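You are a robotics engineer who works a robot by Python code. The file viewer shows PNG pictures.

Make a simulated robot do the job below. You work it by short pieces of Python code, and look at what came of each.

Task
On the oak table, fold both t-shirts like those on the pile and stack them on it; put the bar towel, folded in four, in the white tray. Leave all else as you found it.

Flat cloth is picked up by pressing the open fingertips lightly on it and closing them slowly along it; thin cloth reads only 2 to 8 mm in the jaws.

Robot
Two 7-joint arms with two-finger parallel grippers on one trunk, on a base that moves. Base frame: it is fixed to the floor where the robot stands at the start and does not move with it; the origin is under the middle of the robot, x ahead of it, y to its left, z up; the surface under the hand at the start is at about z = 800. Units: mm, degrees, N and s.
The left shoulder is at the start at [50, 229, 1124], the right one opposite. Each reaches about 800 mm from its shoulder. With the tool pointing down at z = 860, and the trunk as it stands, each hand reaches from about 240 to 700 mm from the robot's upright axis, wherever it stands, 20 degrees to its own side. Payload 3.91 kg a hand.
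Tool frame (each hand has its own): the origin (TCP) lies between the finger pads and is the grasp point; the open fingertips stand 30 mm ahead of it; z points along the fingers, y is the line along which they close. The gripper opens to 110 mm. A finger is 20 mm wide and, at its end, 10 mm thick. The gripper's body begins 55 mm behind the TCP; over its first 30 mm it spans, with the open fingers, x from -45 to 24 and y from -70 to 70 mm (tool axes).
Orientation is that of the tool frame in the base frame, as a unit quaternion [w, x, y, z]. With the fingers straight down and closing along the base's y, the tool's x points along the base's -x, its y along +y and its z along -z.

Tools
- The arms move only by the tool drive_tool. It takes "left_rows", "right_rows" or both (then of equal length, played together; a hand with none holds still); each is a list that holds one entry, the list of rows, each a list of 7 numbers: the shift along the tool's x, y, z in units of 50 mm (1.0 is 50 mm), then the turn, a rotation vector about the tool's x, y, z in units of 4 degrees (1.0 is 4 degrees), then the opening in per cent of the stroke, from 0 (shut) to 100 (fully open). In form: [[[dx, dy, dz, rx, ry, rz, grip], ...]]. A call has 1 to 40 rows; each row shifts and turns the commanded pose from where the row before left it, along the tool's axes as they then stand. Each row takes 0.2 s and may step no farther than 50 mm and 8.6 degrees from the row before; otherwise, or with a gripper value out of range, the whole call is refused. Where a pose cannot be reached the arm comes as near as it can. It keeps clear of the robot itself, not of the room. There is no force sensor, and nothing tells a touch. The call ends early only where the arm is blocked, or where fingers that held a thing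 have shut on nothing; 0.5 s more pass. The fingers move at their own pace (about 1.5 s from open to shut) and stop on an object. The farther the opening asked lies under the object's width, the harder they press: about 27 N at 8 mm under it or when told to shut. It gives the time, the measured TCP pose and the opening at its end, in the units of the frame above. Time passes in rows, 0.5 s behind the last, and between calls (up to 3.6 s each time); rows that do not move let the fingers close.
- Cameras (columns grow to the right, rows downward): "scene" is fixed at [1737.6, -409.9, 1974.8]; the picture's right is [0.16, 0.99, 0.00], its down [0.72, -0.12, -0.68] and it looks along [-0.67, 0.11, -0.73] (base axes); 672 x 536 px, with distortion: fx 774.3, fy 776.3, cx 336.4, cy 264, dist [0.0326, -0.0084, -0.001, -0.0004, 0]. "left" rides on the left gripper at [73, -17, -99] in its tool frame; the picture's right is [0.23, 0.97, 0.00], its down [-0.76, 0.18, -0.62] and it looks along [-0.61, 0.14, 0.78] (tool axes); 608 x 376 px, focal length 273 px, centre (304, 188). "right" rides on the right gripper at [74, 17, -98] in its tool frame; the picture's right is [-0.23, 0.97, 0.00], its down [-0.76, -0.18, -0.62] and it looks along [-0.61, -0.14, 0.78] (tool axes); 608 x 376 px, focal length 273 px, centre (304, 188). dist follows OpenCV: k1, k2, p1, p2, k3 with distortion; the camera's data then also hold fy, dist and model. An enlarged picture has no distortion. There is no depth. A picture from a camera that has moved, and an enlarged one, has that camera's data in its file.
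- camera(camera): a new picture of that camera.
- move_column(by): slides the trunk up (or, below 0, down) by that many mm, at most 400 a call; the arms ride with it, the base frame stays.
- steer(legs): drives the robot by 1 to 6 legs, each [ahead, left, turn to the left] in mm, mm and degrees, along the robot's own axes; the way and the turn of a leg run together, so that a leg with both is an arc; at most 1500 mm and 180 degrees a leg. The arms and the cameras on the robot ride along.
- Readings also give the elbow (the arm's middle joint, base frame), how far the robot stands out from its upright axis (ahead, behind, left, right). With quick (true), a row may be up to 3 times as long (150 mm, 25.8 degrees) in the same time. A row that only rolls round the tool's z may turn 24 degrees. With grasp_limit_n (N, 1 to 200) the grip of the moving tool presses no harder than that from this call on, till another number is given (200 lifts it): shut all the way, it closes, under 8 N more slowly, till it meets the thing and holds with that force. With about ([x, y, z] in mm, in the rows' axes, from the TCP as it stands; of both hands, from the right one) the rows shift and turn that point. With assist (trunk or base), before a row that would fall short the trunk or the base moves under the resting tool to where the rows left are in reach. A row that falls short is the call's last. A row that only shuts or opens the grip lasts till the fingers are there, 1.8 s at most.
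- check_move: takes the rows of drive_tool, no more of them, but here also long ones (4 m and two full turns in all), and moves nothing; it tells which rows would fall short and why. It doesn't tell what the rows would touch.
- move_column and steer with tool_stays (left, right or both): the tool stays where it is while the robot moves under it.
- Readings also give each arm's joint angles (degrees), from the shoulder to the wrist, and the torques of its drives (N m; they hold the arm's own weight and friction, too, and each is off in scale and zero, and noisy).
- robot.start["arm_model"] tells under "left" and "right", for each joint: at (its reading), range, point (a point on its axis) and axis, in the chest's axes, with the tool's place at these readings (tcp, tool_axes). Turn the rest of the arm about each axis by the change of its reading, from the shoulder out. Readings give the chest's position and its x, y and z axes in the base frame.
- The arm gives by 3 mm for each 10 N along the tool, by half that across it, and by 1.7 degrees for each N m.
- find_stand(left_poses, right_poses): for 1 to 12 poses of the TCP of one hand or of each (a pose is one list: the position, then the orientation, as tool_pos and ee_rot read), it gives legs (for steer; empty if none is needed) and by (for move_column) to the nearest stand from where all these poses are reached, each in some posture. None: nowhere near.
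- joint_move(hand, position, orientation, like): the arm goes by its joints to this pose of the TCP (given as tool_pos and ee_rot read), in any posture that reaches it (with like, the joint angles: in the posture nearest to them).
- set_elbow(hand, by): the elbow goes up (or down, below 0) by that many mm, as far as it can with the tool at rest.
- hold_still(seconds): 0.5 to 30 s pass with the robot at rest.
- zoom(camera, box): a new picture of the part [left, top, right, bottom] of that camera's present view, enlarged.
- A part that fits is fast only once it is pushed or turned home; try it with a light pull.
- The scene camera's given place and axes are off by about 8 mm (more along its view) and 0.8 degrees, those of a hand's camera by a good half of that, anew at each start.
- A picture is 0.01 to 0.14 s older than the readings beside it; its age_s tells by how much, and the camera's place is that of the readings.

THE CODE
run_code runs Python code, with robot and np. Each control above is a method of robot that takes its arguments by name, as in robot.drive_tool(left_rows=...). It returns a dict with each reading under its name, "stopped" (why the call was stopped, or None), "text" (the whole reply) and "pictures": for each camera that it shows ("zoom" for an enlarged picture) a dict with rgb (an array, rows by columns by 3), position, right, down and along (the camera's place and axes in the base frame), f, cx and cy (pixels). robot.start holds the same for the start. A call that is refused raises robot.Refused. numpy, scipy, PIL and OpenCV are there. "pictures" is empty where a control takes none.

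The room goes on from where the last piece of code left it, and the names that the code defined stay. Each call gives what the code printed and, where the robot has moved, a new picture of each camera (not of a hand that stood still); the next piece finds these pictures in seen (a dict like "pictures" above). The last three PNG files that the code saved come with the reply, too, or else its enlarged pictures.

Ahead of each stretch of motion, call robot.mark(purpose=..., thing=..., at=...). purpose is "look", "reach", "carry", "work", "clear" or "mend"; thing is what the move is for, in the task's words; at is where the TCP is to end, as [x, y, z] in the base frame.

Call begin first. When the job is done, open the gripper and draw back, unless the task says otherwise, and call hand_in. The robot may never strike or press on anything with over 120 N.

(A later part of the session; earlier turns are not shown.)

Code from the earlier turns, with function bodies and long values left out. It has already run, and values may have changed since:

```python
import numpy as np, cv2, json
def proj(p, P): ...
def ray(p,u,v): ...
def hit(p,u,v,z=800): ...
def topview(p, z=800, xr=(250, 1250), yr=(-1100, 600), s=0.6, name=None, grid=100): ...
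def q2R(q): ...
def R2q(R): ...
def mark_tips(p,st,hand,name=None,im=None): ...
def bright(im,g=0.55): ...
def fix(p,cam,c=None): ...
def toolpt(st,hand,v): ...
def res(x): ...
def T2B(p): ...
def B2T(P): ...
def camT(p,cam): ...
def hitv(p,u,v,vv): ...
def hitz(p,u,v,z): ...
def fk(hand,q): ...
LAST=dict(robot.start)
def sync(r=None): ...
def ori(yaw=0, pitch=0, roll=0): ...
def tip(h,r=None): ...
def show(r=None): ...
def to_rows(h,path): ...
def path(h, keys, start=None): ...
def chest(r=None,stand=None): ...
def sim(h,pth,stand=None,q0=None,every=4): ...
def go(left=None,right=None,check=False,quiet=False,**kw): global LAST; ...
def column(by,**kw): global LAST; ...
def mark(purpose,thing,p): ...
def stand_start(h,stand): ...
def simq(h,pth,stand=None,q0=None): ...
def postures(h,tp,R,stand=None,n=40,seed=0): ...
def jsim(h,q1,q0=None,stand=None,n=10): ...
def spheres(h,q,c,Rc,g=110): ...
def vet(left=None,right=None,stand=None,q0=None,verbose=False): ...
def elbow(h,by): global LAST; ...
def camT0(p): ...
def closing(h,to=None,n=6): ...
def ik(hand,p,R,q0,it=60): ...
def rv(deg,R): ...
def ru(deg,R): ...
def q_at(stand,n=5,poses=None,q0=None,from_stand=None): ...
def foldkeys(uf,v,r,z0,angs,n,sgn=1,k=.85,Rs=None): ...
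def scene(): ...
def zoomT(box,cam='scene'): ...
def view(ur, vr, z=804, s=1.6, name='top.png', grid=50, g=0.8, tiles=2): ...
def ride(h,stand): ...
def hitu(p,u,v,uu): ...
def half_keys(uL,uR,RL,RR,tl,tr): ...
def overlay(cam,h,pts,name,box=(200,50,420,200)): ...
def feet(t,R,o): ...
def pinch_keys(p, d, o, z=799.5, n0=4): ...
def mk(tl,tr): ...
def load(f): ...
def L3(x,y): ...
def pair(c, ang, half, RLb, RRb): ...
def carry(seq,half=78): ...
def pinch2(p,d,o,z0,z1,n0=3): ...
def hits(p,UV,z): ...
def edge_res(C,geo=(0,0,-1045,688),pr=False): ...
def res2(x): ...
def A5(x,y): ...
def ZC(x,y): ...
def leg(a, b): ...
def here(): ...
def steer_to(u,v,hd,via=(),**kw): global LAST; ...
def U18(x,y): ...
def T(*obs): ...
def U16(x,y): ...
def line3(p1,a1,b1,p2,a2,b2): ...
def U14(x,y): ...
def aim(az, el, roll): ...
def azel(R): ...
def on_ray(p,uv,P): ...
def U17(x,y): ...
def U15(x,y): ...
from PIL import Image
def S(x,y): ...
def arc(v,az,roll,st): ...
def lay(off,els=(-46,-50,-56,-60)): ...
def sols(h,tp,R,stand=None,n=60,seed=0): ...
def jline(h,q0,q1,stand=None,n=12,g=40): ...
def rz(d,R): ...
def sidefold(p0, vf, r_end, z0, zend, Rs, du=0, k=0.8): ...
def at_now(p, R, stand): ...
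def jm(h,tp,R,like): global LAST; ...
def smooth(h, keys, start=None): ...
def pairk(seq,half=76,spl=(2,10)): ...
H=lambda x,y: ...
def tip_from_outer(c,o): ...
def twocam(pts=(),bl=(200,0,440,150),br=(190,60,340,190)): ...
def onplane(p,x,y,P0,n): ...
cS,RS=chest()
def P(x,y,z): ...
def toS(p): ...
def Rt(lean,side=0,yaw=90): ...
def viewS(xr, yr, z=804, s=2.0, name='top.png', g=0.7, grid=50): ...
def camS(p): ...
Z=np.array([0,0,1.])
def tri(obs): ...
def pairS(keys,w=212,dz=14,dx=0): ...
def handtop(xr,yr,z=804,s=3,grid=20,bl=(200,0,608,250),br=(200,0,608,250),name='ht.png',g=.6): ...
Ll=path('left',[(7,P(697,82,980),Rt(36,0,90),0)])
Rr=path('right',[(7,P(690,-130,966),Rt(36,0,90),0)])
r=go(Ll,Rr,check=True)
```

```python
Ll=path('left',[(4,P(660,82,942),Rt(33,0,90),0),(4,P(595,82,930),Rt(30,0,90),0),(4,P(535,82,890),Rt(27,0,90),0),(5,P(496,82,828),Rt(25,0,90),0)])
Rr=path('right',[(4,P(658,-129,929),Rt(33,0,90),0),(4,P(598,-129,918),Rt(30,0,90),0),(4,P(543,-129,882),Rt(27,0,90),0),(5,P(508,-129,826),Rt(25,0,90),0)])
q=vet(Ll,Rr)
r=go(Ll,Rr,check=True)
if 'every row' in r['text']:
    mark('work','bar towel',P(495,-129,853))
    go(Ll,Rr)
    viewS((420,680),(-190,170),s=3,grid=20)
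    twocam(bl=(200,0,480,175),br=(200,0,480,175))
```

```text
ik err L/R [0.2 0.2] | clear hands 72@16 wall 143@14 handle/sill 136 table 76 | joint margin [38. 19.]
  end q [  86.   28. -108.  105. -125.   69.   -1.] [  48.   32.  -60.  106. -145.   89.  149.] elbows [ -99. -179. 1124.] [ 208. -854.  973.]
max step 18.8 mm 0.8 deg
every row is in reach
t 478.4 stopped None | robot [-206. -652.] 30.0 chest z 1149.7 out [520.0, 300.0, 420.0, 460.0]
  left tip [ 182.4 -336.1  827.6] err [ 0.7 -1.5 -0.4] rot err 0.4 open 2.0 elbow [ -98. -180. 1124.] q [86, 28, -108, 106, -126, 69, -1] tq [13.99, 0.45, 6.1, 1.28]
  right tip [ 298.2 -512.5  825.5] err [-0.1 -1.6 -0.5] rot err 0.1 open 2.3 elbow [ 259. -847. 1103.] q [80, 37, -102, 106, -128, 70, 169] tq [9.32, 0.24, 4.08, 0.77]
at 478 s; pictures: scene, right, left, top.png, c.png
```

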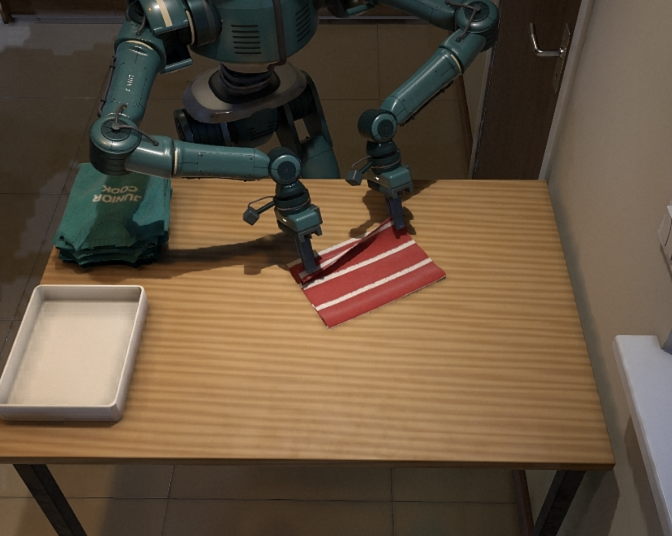

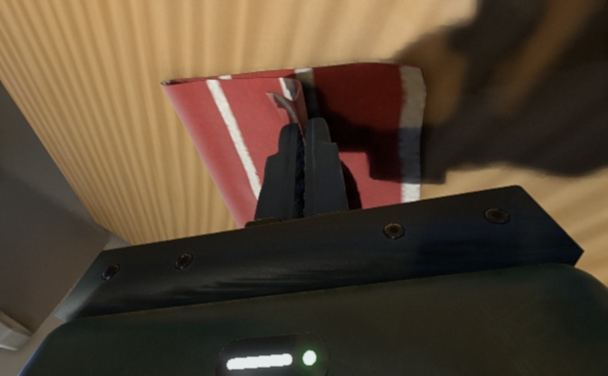

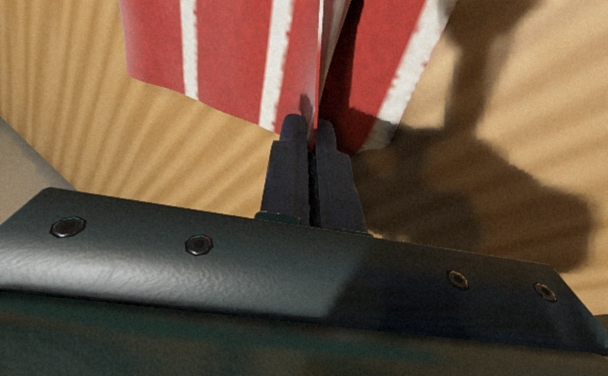

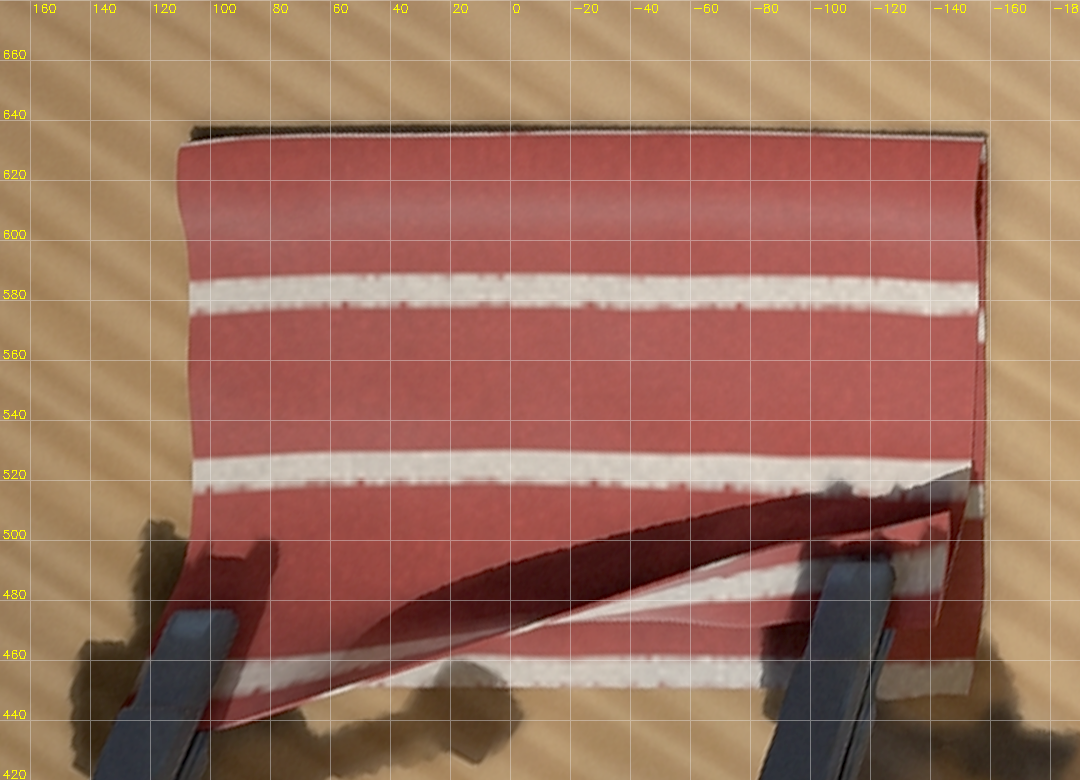

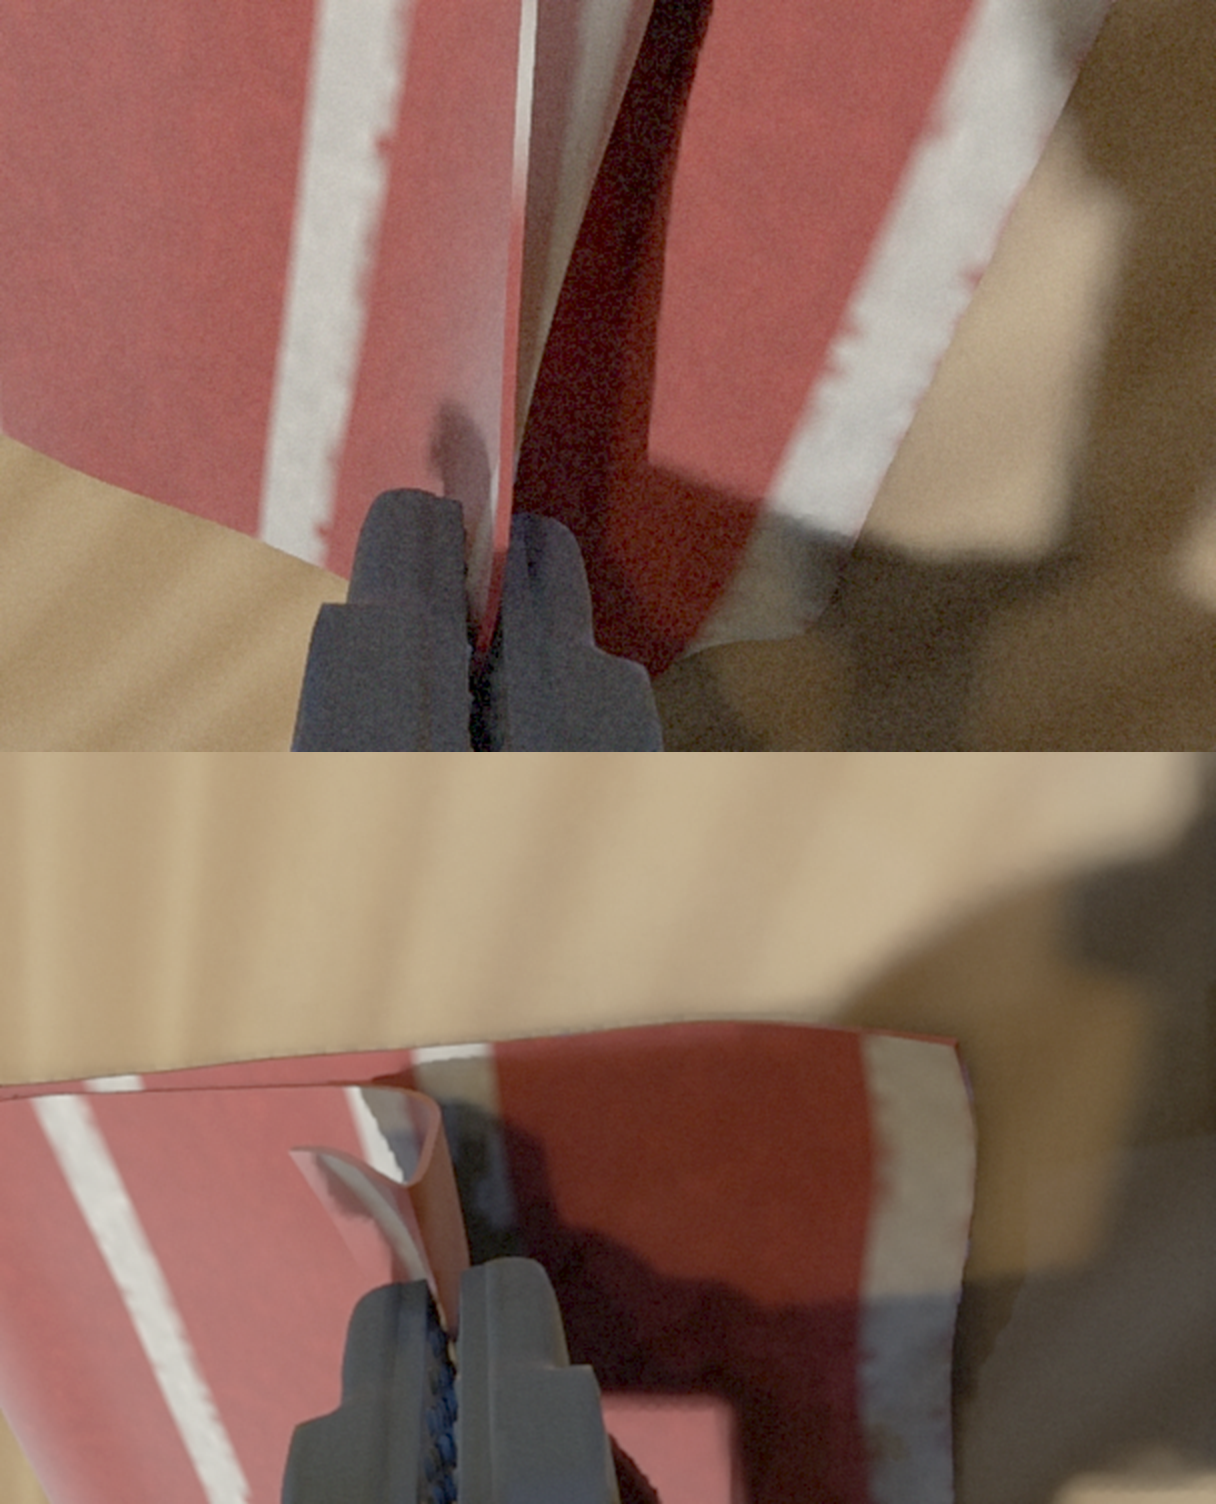

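```python
Ll=path('left',[(3,P(491,82,813),Rt(13,0,90),0),(3,P(486,82,811),Rt(0,0,90),30),(8,P(428,82,810),Rt(-3,0,90),36),(4,P(418,84,865),Rt(0,0,90),40)])
Rr=path('right',[(3,P(503,-129,812),Rt(13,0,90),0),(3,P(501,-129,810),Rt(0,0,90),36),(8,P(426,-129,808),Rt(-3,0,90),40),(4,P(416,-131,865),Rt(0,0,90),40)])
q=vet(Ll,Rr)
r=go(Ll,Rr,check=True)
if 'every row' in r['text']:
    mark('clear','bar towel',P(416,-131,895))
    go(Ll,Rr)
    viewS((420,680),(-190,170),s=3,grid=20)
    twocam(bl=(60,0,400,210),br=(60,0,400,210))
```

```text
ik err L/R [0.1 0.2] | clear hands 69@7 wall 139@17 handle/sill 136 table 75 | joint margin [36. 10.]
  end q [  90.   30. -102.  106.  -93.   79.  -14.] [  67.   37.  -74.  110. -107.   97.  159.] elbows [-105. -174. 1145.] [ 247. -857. 1053.]
max step 19.7 mm 4.3 deg
every row is in reach
t 482.5 stopped None | robot [-206. -652.] 30.0 chest z 1150.4 out [470.0, 300.0, 430.0, 470.0]
  left tip [ 113.3 -373.2  865.4] err [ 0.  -1.   0.4] rot err 0.4 open 38.9 elbow [-104. -174. 1145.] q [90, 30, -102, 106, -93, 79, -14] tq [13.26, -0.12, 6.23, 0.87]
  right tip [ 219.6 -560.5  865.2] err [-0.1 -1.6  0.2] rot err 0.2 open 38.9 elbow [ 262. -856. 1126.] q [85, 39, -96, 110, -97, 82, 162] tq [8.13, 0.03, 4.06, 0.02]
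at 483 s; pictures: scene, right, left, top.png, c.png
```

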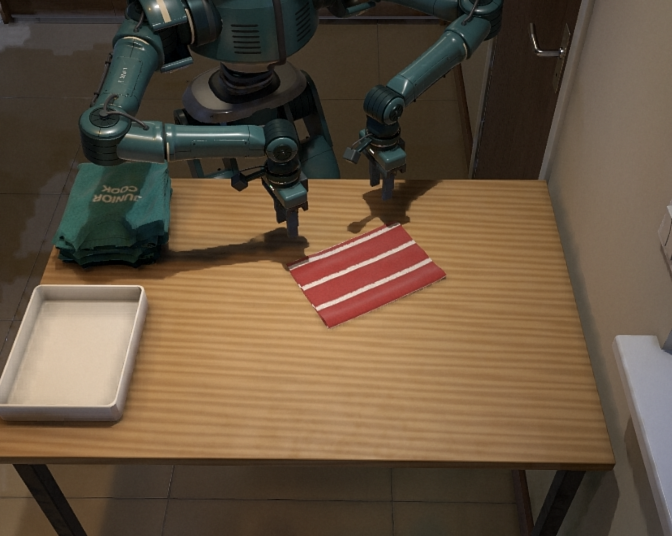

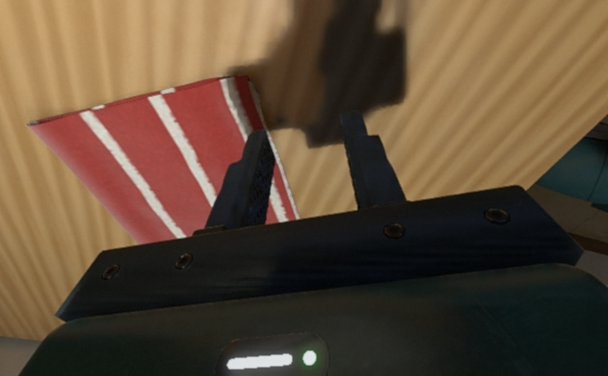

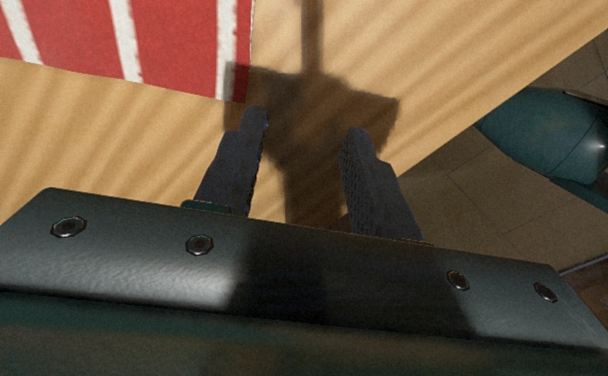

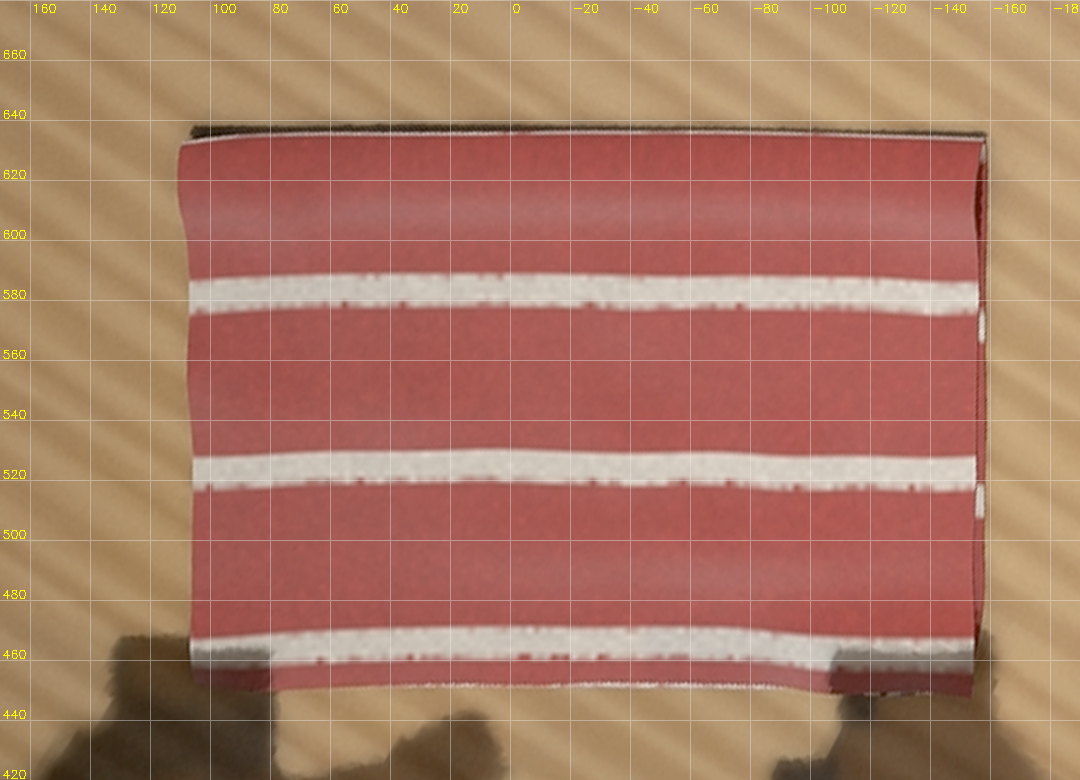

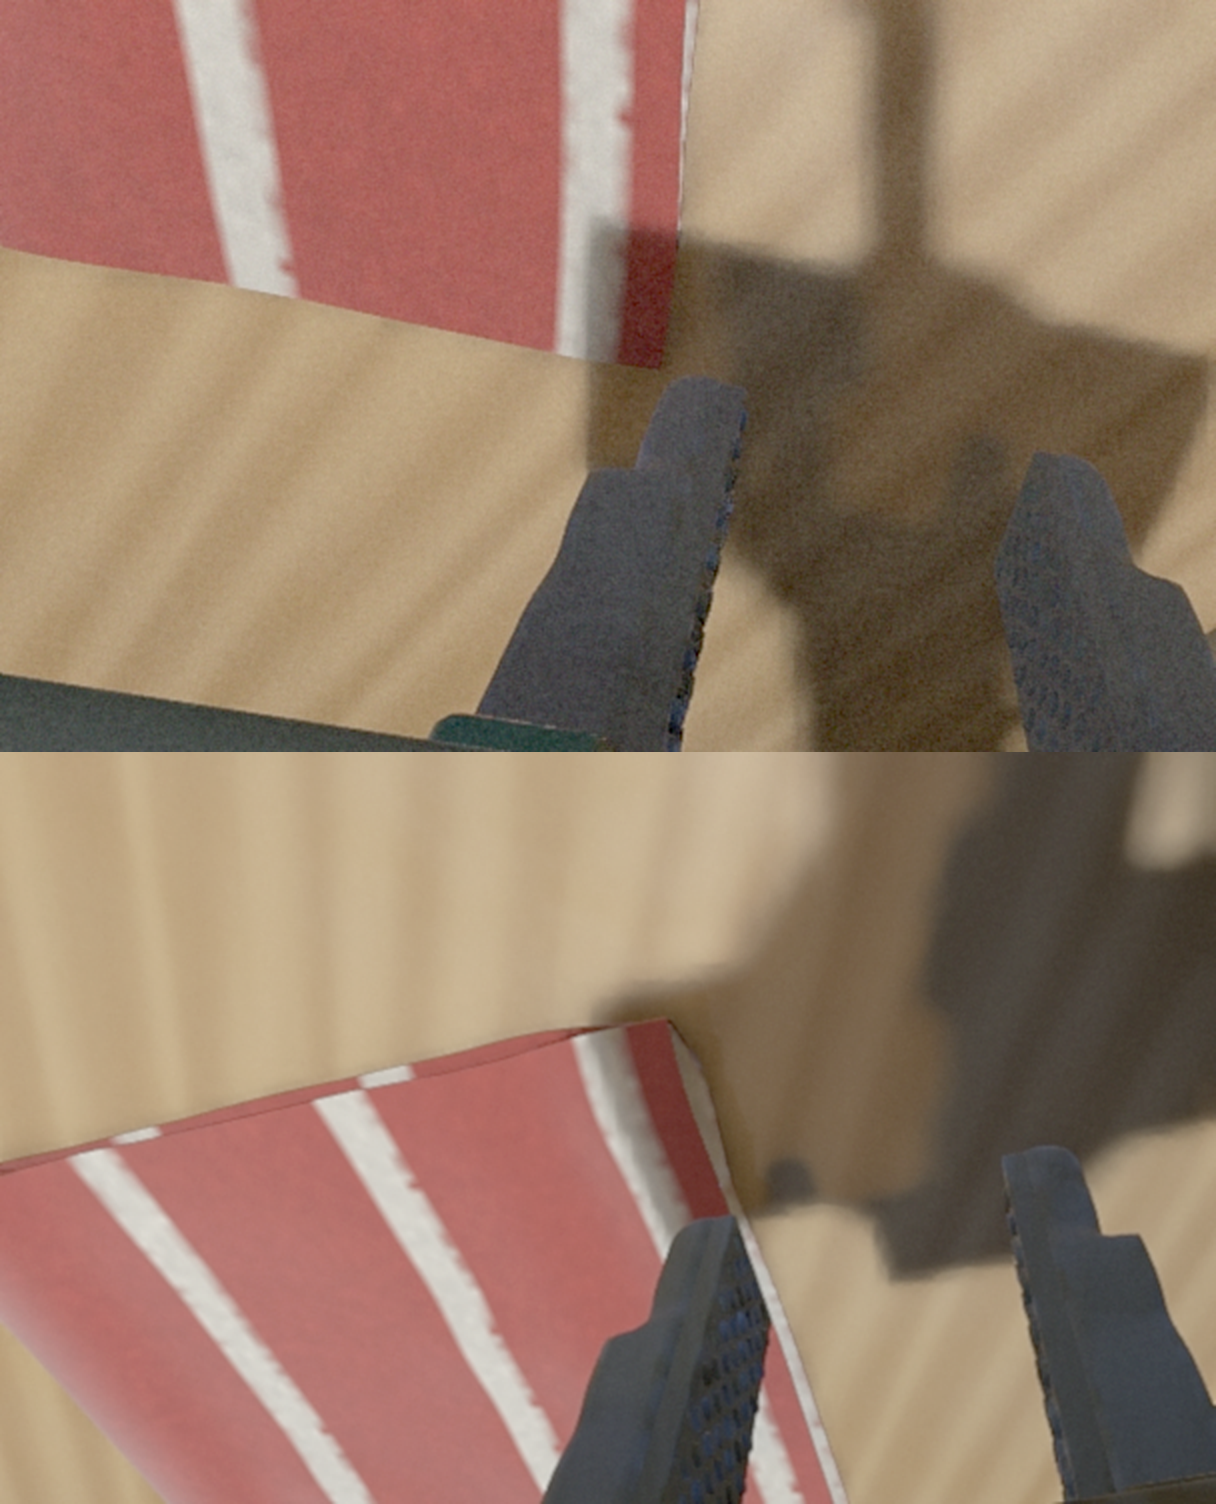

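```python
def two(yl,yr,z,ll,lr,sl,sr,xl=474,xr=604):
    return (P(xl,yl,z),Rt(ll,sl,0)),(P(xr,yr,z),Rt(lr,sr,180))
print((RS.T@Rt(0,10,0)[:,2]).round(2),(RS.T@Rt(10,0,180)[:,2]).round(2))
for ll,lr,s0 in [(20,14,0),(25,16,0),(28,18,0),(25,12,5)]:
    (pl_,Rl_),(pr_,Rr_)=two(85,95,803,ll,lr,0,s0)
    (pl2,Rl2),(pr2,Rr2)=two(-135,-125,815,ll,lr-6,0,0)
    (pl1,Rl1),(pr1,Rr1)=two(-25,-15,905,ll,lr-3,0,0)
    Ll=path('left',[(14,pl_+Z*50,Rl_,44),(3,pl_,None,0),(6,pl1,Rl1,0),(6,pl2,Rl2,0)])
    Rr=path('right',[(7,P(590,-70,880),Rt(lr,0,135),44),(7,pr_+Z*50,Rr_,44),(3,pr_,None,0),(6,pr1,Rr1,0),(6,pr2,Rr2,0)])
    print(ll,lr,s0);q=vet(Ll,Rr)
```

```text
[ 0.    0.17 -0.98] [ 0.17  0.   -0.98]
20 14 0
ik err L/R [0.1 2.7] | clear hands 2@15 wall 142@0 handle/sill 147 table 73 | joint margin [13.  1.]
  end q [  71.  -10.  -92.   71. -128.   83.  -96.] [  77.   19.  -89.   61. -105.   75.   44.] elbows [   5. -350. 1053.] [ 246. -751. 1083.]
25 16 0
ik err L/R [0.2 0.1] | clear hands 15@16 wall 142@0 handle/sill 141 table 69 | joint margin [13.  2.]
  end q [  75.  -10.  -98.   74. -129.   80.  -90.] [  77.   20.  -89.   64. -107.   74.   46.] elbows [   9. -347. 1068.] [ 248. -758. 1081.]
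28 18 0
ik err L/R [0.2 0.1] | clear hands 25@16 wall 142@13 handle/sill 141 table 63 | joint margin [13.  5.]
  end q [  77.  -10. -102.   76. -129.   78.  -85.] [  76.   21.  -89.   66. -110.   73.   48.] elbows [  12. -347. 1078.] [ 248. -765. 1079.]
25 12 5
ik err L/R [0.2 0.1] | clear hands 31@28 wall 142@0 handle/sill 141 table 69 | joint margin [13.  3.]
  end q [  75.  -10.  -98.   74. -129.   80.  -90.] [  78.   18.  -91.   58. -102.   76.   42.] elbows [   9. -347. 1068.] [ 245. -744. 1087.]
at 483 s; pictures: none, as the robot has not moved
```

```python
def fold2(ll,lr,s0,xl=474,xr=600,lr2=None):
    lr2=lr-6 if lr2 is None else lr2
    (pl_,Rl_),(pr_,Rr_)=two(85,95,803,ll,lr,0,s0,xl,xr)
    (pl2,Rl2),(pr2,Rr2)=two(-135,-125,815,ll,lr2,0,0,xl,xr)
    (pl1,Rl1),(pr1,Rr1)=two(-25,-15,905,ll,(lr+lr2)/2,0,0,xl,xr)
    Ll=path('left',[(14,pl_+Z*40,Rl_,44),(3,pl_,None,0),(6,pl1,Rl1,0),(6,pl2,Rl2,0)])
    Rr=path('right',[(7,P(590,-70,880),Rt(lr,0,135),44),(7,pr_+Z*40,Rr_,44),(3,pr_,None,0),(6,pr1,Rr1,0),(6,pr2,Rr2,0)])
    return Ll,Rr
Ll,Rr=fold2(30,18,0)
q=vet(Ll,Rr,verbose=True);r=go(Ll,Rr,check=True)
```

```text
0 [  0.   0.  62. 143. 149. 140.  36.  21.] [ -99. -178. 1148.] [ 258. -841. 1096.] [  90.   28. -102.  105.  -95.   79.  -19.] [  78.   36.  -86.  103. -103.   89.  151.]
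1 [  0.   0.  59. 146. 155. 138.  36.  23.] [ -95. -181. 1151.] [ 256. -825. 1083.] [  91.   27. -103.  105.  -97.   79.  -24.] [  75.   33.  -81.   98. -108.   92.  141.]
2 [  0.   0.  64. 149. 160. 137.  36.  25.] [ -91. -184. 1153.] [ 256. -809. 1088.] [  92.   26. -104.  104.  -99.   79.  -29.] [  76.   30.  -82.   92. -109.   90.  132.]
3 [  0.   0.  75. 151. 164. 135.  36.  27.] [ -88. -186. 1156.] [ 256. -794. 1091.] [  92.   26. -105.  105. -101.   79.  -34.] [  78.   27.  -82.   87. -111.   88.  124.]
4 [  0.   0.  89. 153. 167. 133.  36.  30.] [ -86. -188. 1158.] [ 254. -779. 1094.] [  93.   25. -106.  105. -103.   79.  -39.] [  78.   24.  -83.   83. -113.   85.  117.]
5 [  0.   0.  89. 154. 170. 130.  37.  33.] [ -84. -189. 1160.] [ 252. -765. 1096.] [  93.   25. -108.  105. -105.   78.  -44.] [  79.   22.  -84.   80. -114.   82.  110.]
6 [  0.   0.  82. 155. 172. 128.  38.  35.] [ -83. -190. 1162.] [ 249. -752. 1097.] [  94.   24. -109.  106. -108.   77.  -48.] [  79.   19.  -85.   77. -115.   80.  104.]
7 [  0.   0.  73. 155. 174. 125.  37.  36.] [ -83. -190. 1164.] [ 243. -728. 1099.] [  94.   24. -110.  107. -110.   76.  -53.] [  80.   15.  -86.   72. -115.   79.   97.]
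8 [  0.   0.  64. 155. 175. 122.  35.  32.] [ -83. -190. 1166.] [ 232. -701. 1100.] [  94.   24. -112.  108. -113.   75.  -57.] [  80.    9.  -87.   67. -115.   78.   91.]
9 [  0.   0.  59. 154. 175. 119.  34.  27.] [ -84. -189. 1167.] [ 217. -673. 1100.] [  95.   25. -113.  109. -116.   73.  -61.] [  81.    4.  -88.   61. -114.   77.   85.]
10 [  0.   0.  51. 153. 175. 116.  32.  21.] [ -86. -188. 1169.] [ 200. -646. 1100.] [  95.   25. -115.  110. -119.   72.  -66.] [  80.   -2.  -89.   54. -114.   76.   78.]
11 [  0.   0.  40. 150. 168. 111.  32.  15.] [ -90. -185. 1163.] [ 180. -623. 1099.] [  94.   26. -115.  112. -123.   71.  -70.] [  80.   -8.  -90.   48. -113.   75.   71.]
12 [  0.   0.  35. 146. 159. 105.  31.  11.] [ -94. -181. 1157.] [ 163. -606. 1095.] [  93.   27. -115.  113. -127.   70.  -75.] [  79.  -12.  -90.   42. -114.   74.   64.]
13 [  0.   0.  35. 143. 153.  98.  30.   9.] [ -99. -178. 1154.] [ 155. -599. 1091.] [  92.   28. -116.  114. -131.   69.  -80.] [  78.  -14.  -90.   39. -114.   73.   57.]
14 [  0.   0.  34. 144. 149.  86.  31.   8.] [ -97. -179. 1146.] [ 150. -597. 1084.] [  91.   28. -116.  113. -133.   68.  -79.] [  77.  -15.  -90.   37. -115.   71.   56.]
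15 [  0.   0.  32. 146. 144.  68.  29.   7.] [ -95. -181. 1133.] [ 144. -595. 1074.] [  88.   27. -117.  112. -135.   67.  -79.] [  75.  -16.  -90.   34. -117.   70.   55.]
16 [  0.   0.  32. 147. 141.  58.  28.   6.] [ -94. -182. 1127.] [ 140. -593. 1070.] [  87.   27. -117.  111. -136.   67.  -78.] [  74.  -17.  -90.   33. -117.   69.   55.]
17 [  0.   0.  34. 150. 148.  66.  29.   8.] [ -90. -185. 1132.] [ 148. -599. 1074.] [  88.   26. -117.  111. -135.   68.  -78.] [  75.  -15.  -90.   35. -116.   70.   55.]
18 [  0.   0.  39. 157. 165.  84.  31.  13.] [ -80. -192. 1145.] [ 168. -614. 1083.] [  91.   24. -116.  111. -132.   69.  -78.] [  77.  -10.  -90.   43. -115.   73.   57.]
19 [  0.   0.  43. 168. 185. 109.  33.  18.] [ -68. -203. 1158.] [ 190. -634. 1096.] [  93.   21. -113.  111. -127.   71.  -78.] [  80.   -5.  -89.   50. -113.   76.   58.]
20 [  0.   0.  45. 182. 207. 134.  35.  23.] [ -55. -217. 1170.] [ 208. -656. 1107.] [  95.   17. -110.  109. -123.   74.  -79.] [  82.    0.  -88.   56. -111.   79.   58.]
21 [  0.   0.  46. 197. 229. 152.  36.  28.] [ -41. -232. 1178.] [ 222. -676. 1116.] [  96.   13. -108.  107. -120.   76.  -79.] [  83.    5.  -87.   61. -110.   81.   58.]
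22 [  0.   0.  45. 213. 246. 160.  33.  31.] [ -29. -248. 1180.] [ 231. -693. 1119.] [  97.   10. -107.  104. -118.   77.  -79.] [  84.    8.  -86.   64. -109.   82.   57.]
23 [  0.   0.  45. 227. 259. 158.  29.  33.] [ -19. -262. 1177.] [ 237. -707. 1118.] [  96.    6. -106.  101. -118.   77.  -79.] [  84.   11.  -86.   66. -109.   82.   56.]
24 [  0.   0.  44. 243. 271. 150.  26.  34.] [  -9. -278. 1171.] [ 242. -721. 1114.] [  95.    3. -106.   97. -118.   77.  -79.] [  83.   14.  -86.   68. -109.   81.   55.]
25 [  0.   0.  43. 260. 282. 138.  22.  35.] [   1. -295. 1161.] [ 246. -734. 1109.] [  93.   -1. -107.   93. -119.   77.  -79.] [  82.   16.  -86.   69. -109.   80.   54.]
26 [  0.   0.  42. 278. 293. 121.  19.  36.] [   9. -313. 1149.] [ 249. -747. 1101.] [  91.   -4. -108.   89. -120.   76.  -78.] [  80.   19.  -87.   69. -109.   79.   52.]
27 [  0.   0.  41. 290. 287.  98.  17.  39.] [   9. -325. 1095.] [ 250. -759. 1090.] [  80.   -6. -101.   84. -129.   81.  -83.] [  78.   21.  -88.   69. -109.   76.   51.]
28 [  0.   0.  39. 314. 304.  70.  13.  42.] [  14. -349. 1085.] [ 249. -768. 1078.] [  78.  -10. -105.   77. -129.   77.  -82.] [  76.   22.  -88.   68. -110.   73.   48.]
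ik err L/R [0.2 0.2] | clear hands 32@16 wall 143@0 handle/sill 141 table 58 | joint margin [13.  6.]
  end q [  78.  -10. -105.   77. -129.   77.  -82.] [  76.   22.  -88.   68. -110.   73.   48.] elbows [  14. -349. 1085.] [ 249. -768. 1078.]
max step 34.4 mm 6.9 deg
every row is in reach
at 483 s; pictures: scene
```

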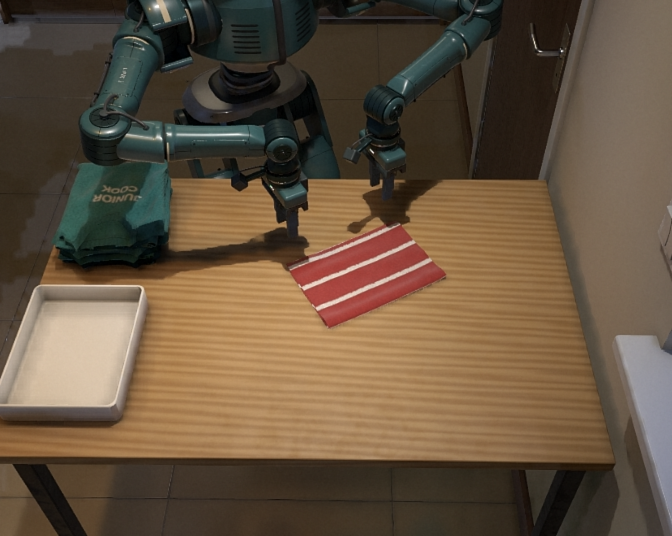

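```python
RlF=Rt(29,-3,0);RrF=Rt(18,-1,180)
Ll=path('left',[(7,P(440,88,868),Rt(15,-1,45),42),(7,P(479,85,836),RlF,42)])
Rr=path('right',[(7,P(575,-75,875),Rt(14,0,135),42),(7,P(605,93,836),RrF,42)])
q=vet(Ll,Rr)
r=go(Ll,Rr,check=True)
if 'every row' in r['text']:
    mark('reach','bar towel',P(464,86,862))
    go(Ll,Rr)
    handtop((430,660),(20,150),s=4,grid=10,bl=(150,0,470,200),br=(150,0,470,200))
    im=np.array(Image.open('ht.png'));h=im.shape[0]//2;Image.fromarray(np.hstack([im[:h],im[h:]])).save('ht.png')
    ps=zoomT((290,90,500,330));Image.fromarray(bright(ps['rgb'],.7)).resize((1344,1072),Image.LANCZOS).save('z.png')
```

```text
ik err L/R [0.1 0.2] | clear hands 35@13 wall 132@6 handle/sill 143 table 92 | joint margin [29.  7.]
  end q [  91.   30. -115.  113. -131.   64.  -82.] [  78.  -16.  -90.   34. -115.   72.   55.] elbows [-108. -172. 1149.] [ 146. -592. 1089.]
max step 32.1 mm 6.8 deg
every row is in reach
t 485.8 stopped None | robot [-206. -652.] 30.0 chest z 1143.4 out [660.0, 300.0, 430.0, 300.0]
  left tip [ 166.7 -341.2  836.4] err [ 1.2 -0.5  0.4] rot err 0.4 open 41.8 elbow [-104. -175. 1159.] q [95, 29, -118, 114, -129, 62, -81] tq [13.54, 0.94, 5.85, 1.45]
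  right tip [ 269.9 -272.2  835.9] err [-0.4 -1.9 -0.1] rot err 0.3 open 42.0 elbow [ 151. -592. 1101.] q [82, -16, -101, 36, -103, 69, 56] tq [10.81, -0.33, 2.28, -0.31]
at 486 s; pictures: scene, right, left, ht.png, z.png
```

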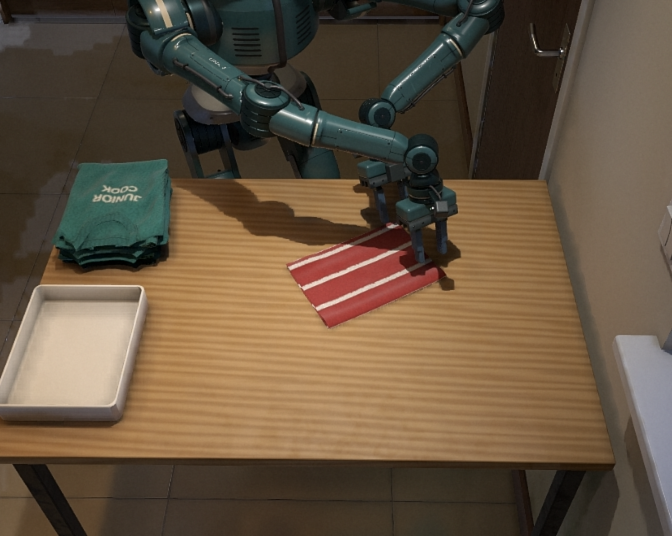

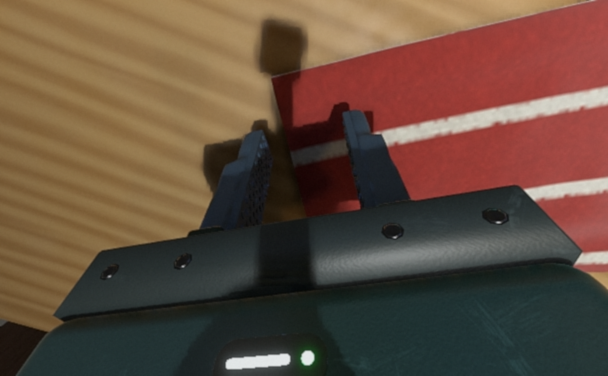

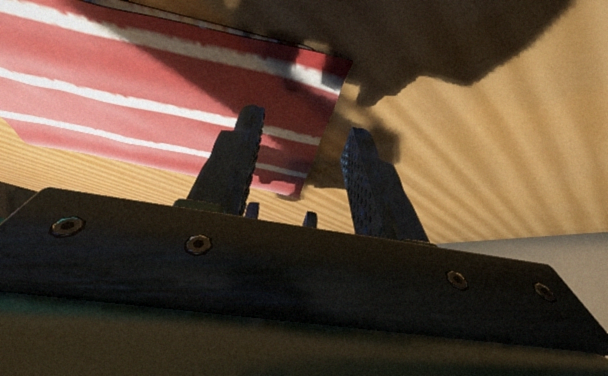

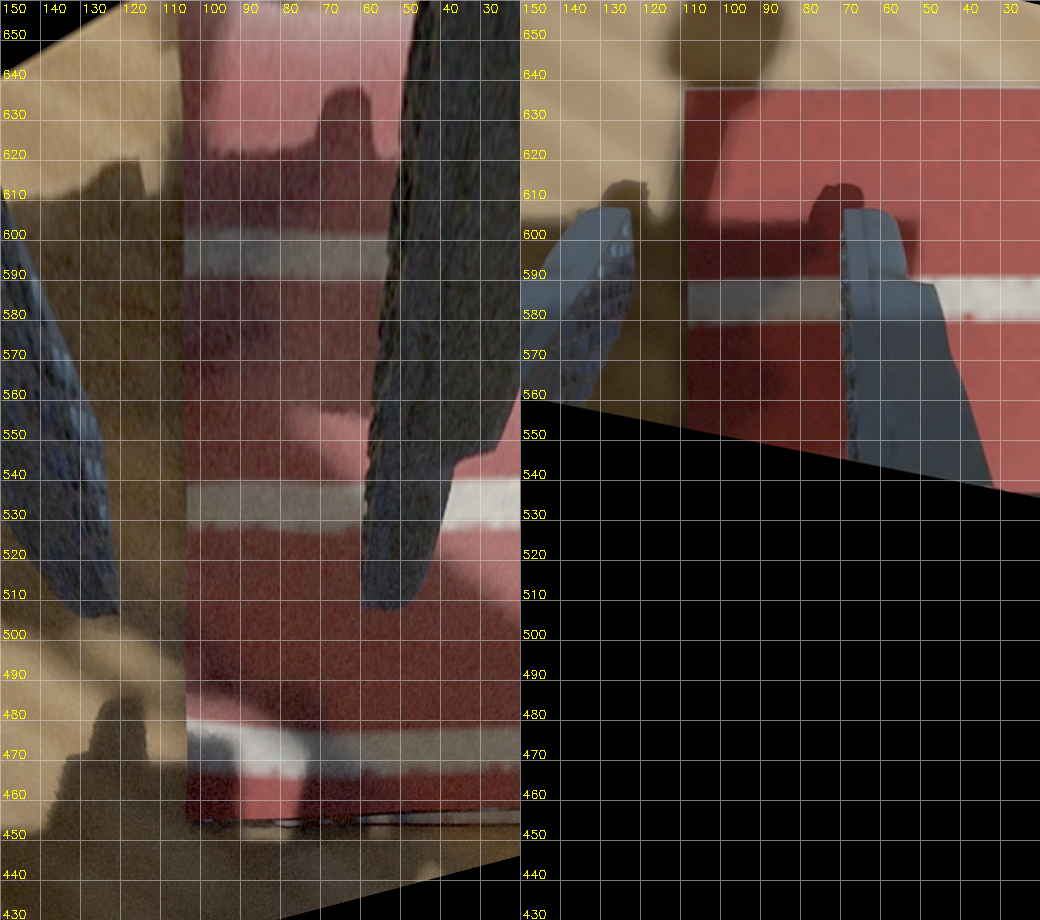

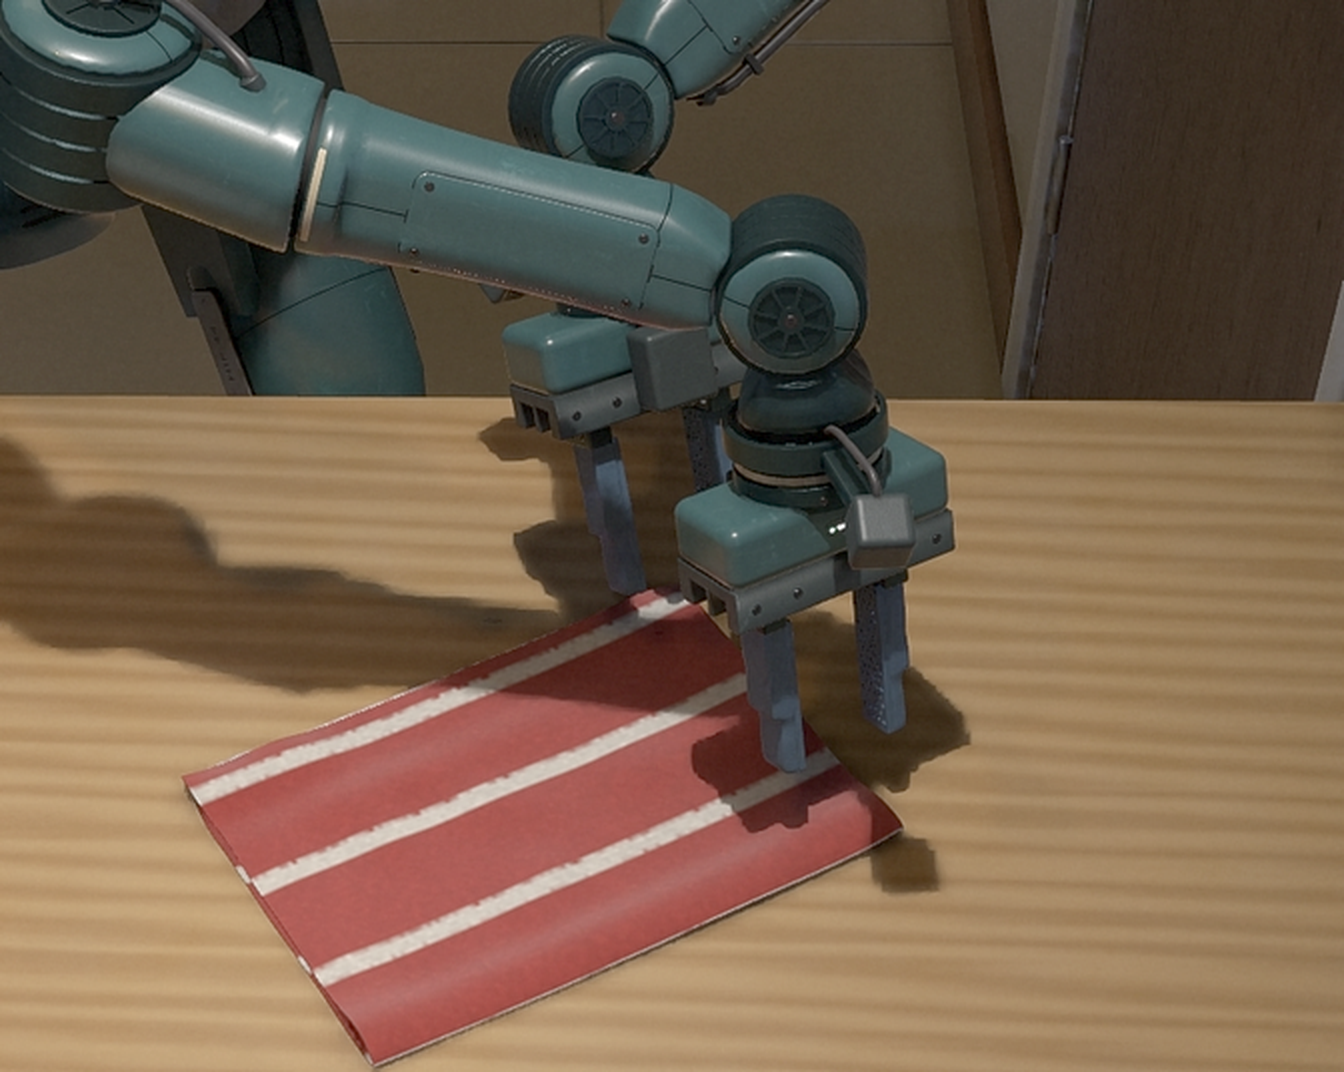

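```python
dS=RS@np.array([0,-1.,0])
pL=P(481,89.5,0);pR=P(606,94.5,0);zl,zr=805.0,803.0
Ll=path('left',[(3,pL+Z*(zl+8),None,42),(2,pL+Z*zl,None,42)]);Rr=path('right',[(3,pR+Z*(zr+8),None,42),(2,pR+Z*zr,None,42)])
q=vet(Ll,Rr)
mark('reach','bar towel',P(466,78,831))
go(Ll,Rr,quiet=True)
el=(tip('left',LAST)-tip('left'))[2];er=(tip('right',LAST)-tip('right'))[2];print('z err',round(el,1),round(er,1),LAST['stopped'])
if el<0.9: zl-=(1.5 if el>0.2 else 2.5)
if er<0.7: zr-=(1.5 if er>0.0 else 2.5)
def closek(p,z): return [(1,p+Z*z,None,42),(5,p+dS*12+Z*z,None,18),(1,p+dS*15+Z*z,None,0),(2,None,None,0)]
go(path('left',closek(pL,zl)),path('right',closek(pR,zr)))
twocam(bl=(190,30,420,180),br=(190,30,420,180))
```

```text
ik err L/R [0.1 0.1] | clear hands 31@4 wall 136@1 handle/sill 128 table 61 | joint margin [30.  4.]
  end q [  88.   30. -116.  111. -134.   63.  -82.] [  75.  -19.  -90.   28. -116.   69.   52.] elbows [-109. -172. 1126.] [ 130. -584. 1069.]
z err 3.8 0.9 None
t 489.4 stopped None | robot [-206. -652.] 30.0 chest z 1143.6 out [660.0, 300.0, 420.0, 300.0]
  left tip [ 174.  -349.   809.2] err [ 1.5 -0.3  4.2] rot err 0.5 open 3.5 elbow [ -90. -184. 1139.] q [91, 26, -119, 110, -133, 62, -79] tq [9.82, -0.9, 3.7, 1.93]
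  right tip [ 277.1 -282.9  804.6] err [-0.9 -1.5  1.6] rot err 0.2 open 3.2 elbow [ 154. -599. 1085.] q [79, -14, -102, 36, -104, 66, 57] tq [10.24, -0.25, 1.83, -0.58]
at 490 s; pictures: scene, right, left, c.png
```

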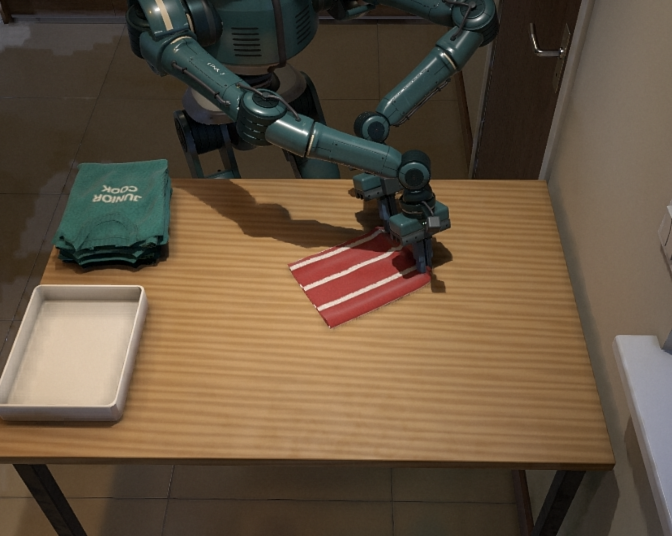

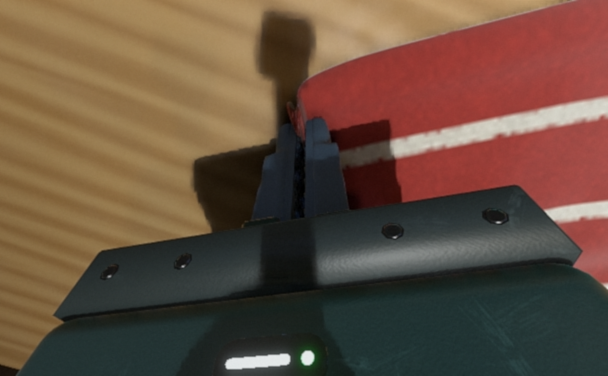

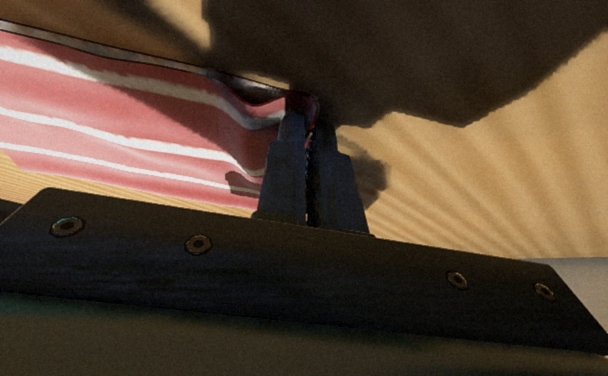

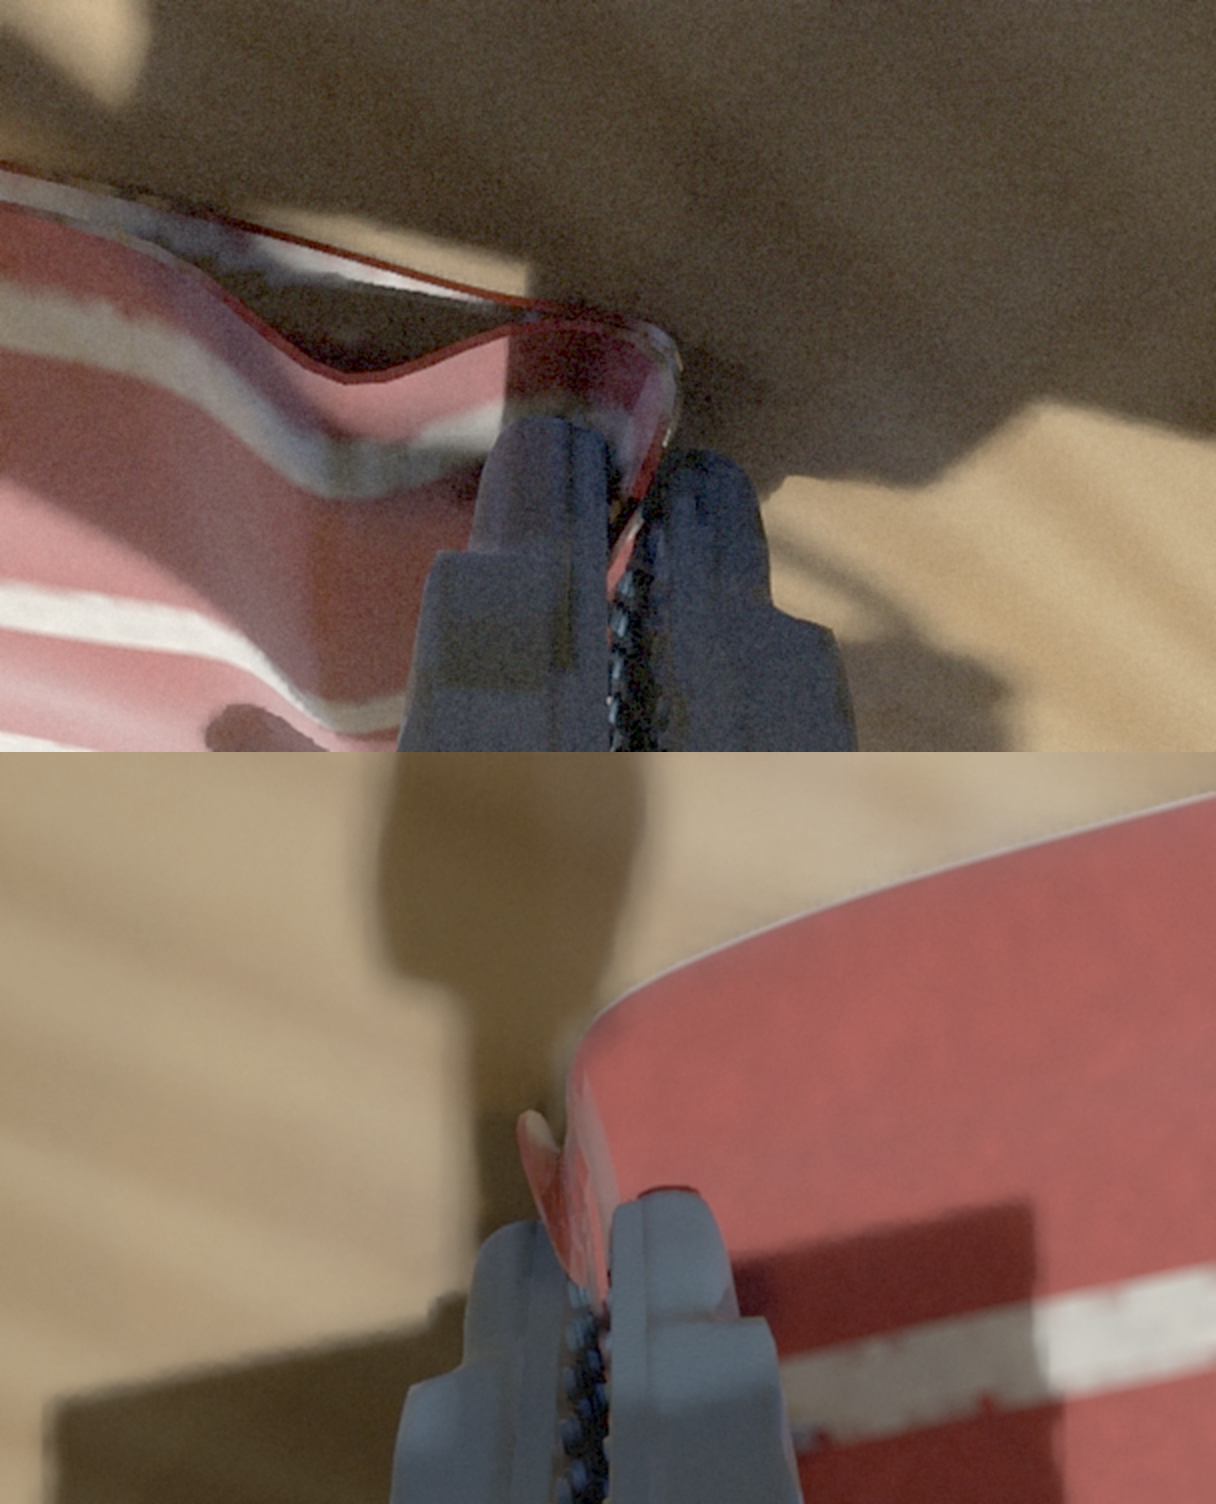

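```python
ks=[(2,64,824),(3,32,858),(4,-20,898),(4,-72,884),(5,-113,834)]
Ll=path('left',[(n,P(481,y-4,z+3),Rt(29,-3*(1-min(1,i/2)),0),0) for i,(n,y,z) in enumerate(ks)])
Rr=path('right',[(n,P(606,y+2,z),Rt(18-i,0,180),0) for i,(n,y,z) in enumerate(ks)])
q=vet(Ll,Rr)
r=go(Ll,Rr,check=True)
if 'every row' in r['text']:
    mark('work','bar towel',P(599,-111,863))
    go(Ll,Rr)
    viewS((420,680),(-200,60),s=4,grid=20)
    handtop((430,660),(-190,-10),s=3,grid=10,bl=(100,0,560,220),br=(100,0,560,220))
    im=np.array(Image.open('ht.png'));h=im.shape[0]//2;Image.fromarray(np.hstack([im[:h],im[h:]])).save('ht.png')
    twocam(bl=(150,0,470,200),br=(150,0,470,200))
```

```text
ik err L/R [0.2 0.2] | clear hands 33@17 wall 149@0 handle/sill 148 table 72 | joint margin [17. 11.]
  end q [  80.   -6. -100.   81. -128.   81.  -86.] [  78.   21.  -88.   69. -111.   75.   50.] elbows [   8. -326. 1086.] [ 249. -761. 1082.]
max step 18.6 mm 0.5 deg
every row is in reach
t 493.7 stopped None | robot [-206. -652.] 30.0 chest z 1143.6 out [670.0, 300.0, 300.0, 390.0]
  left tip [ 269.6 -515.8  837.1] err [ 0.8 -1.6  0.1] rot err 0.2 open 3.2 elbow [  18. -336. 1134.] q [90, -9, -111, 81, -118, 72, -80] tq [13.95, 0.83, 5.78, 0.68]
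  right tip [ 374.6 -446.9  833.9] err [ 0.7 -0.8 -0.1] rot err 0.3 open 3.2 elbow [ 255. -758. 1114.] q [85, 21, -100, 70, -102, 68, 53] tq [11.39, -0.14, 4.07, -0.51]
at 494 s; pictures: scene, right, left, top.png, ht.png, c.png
```

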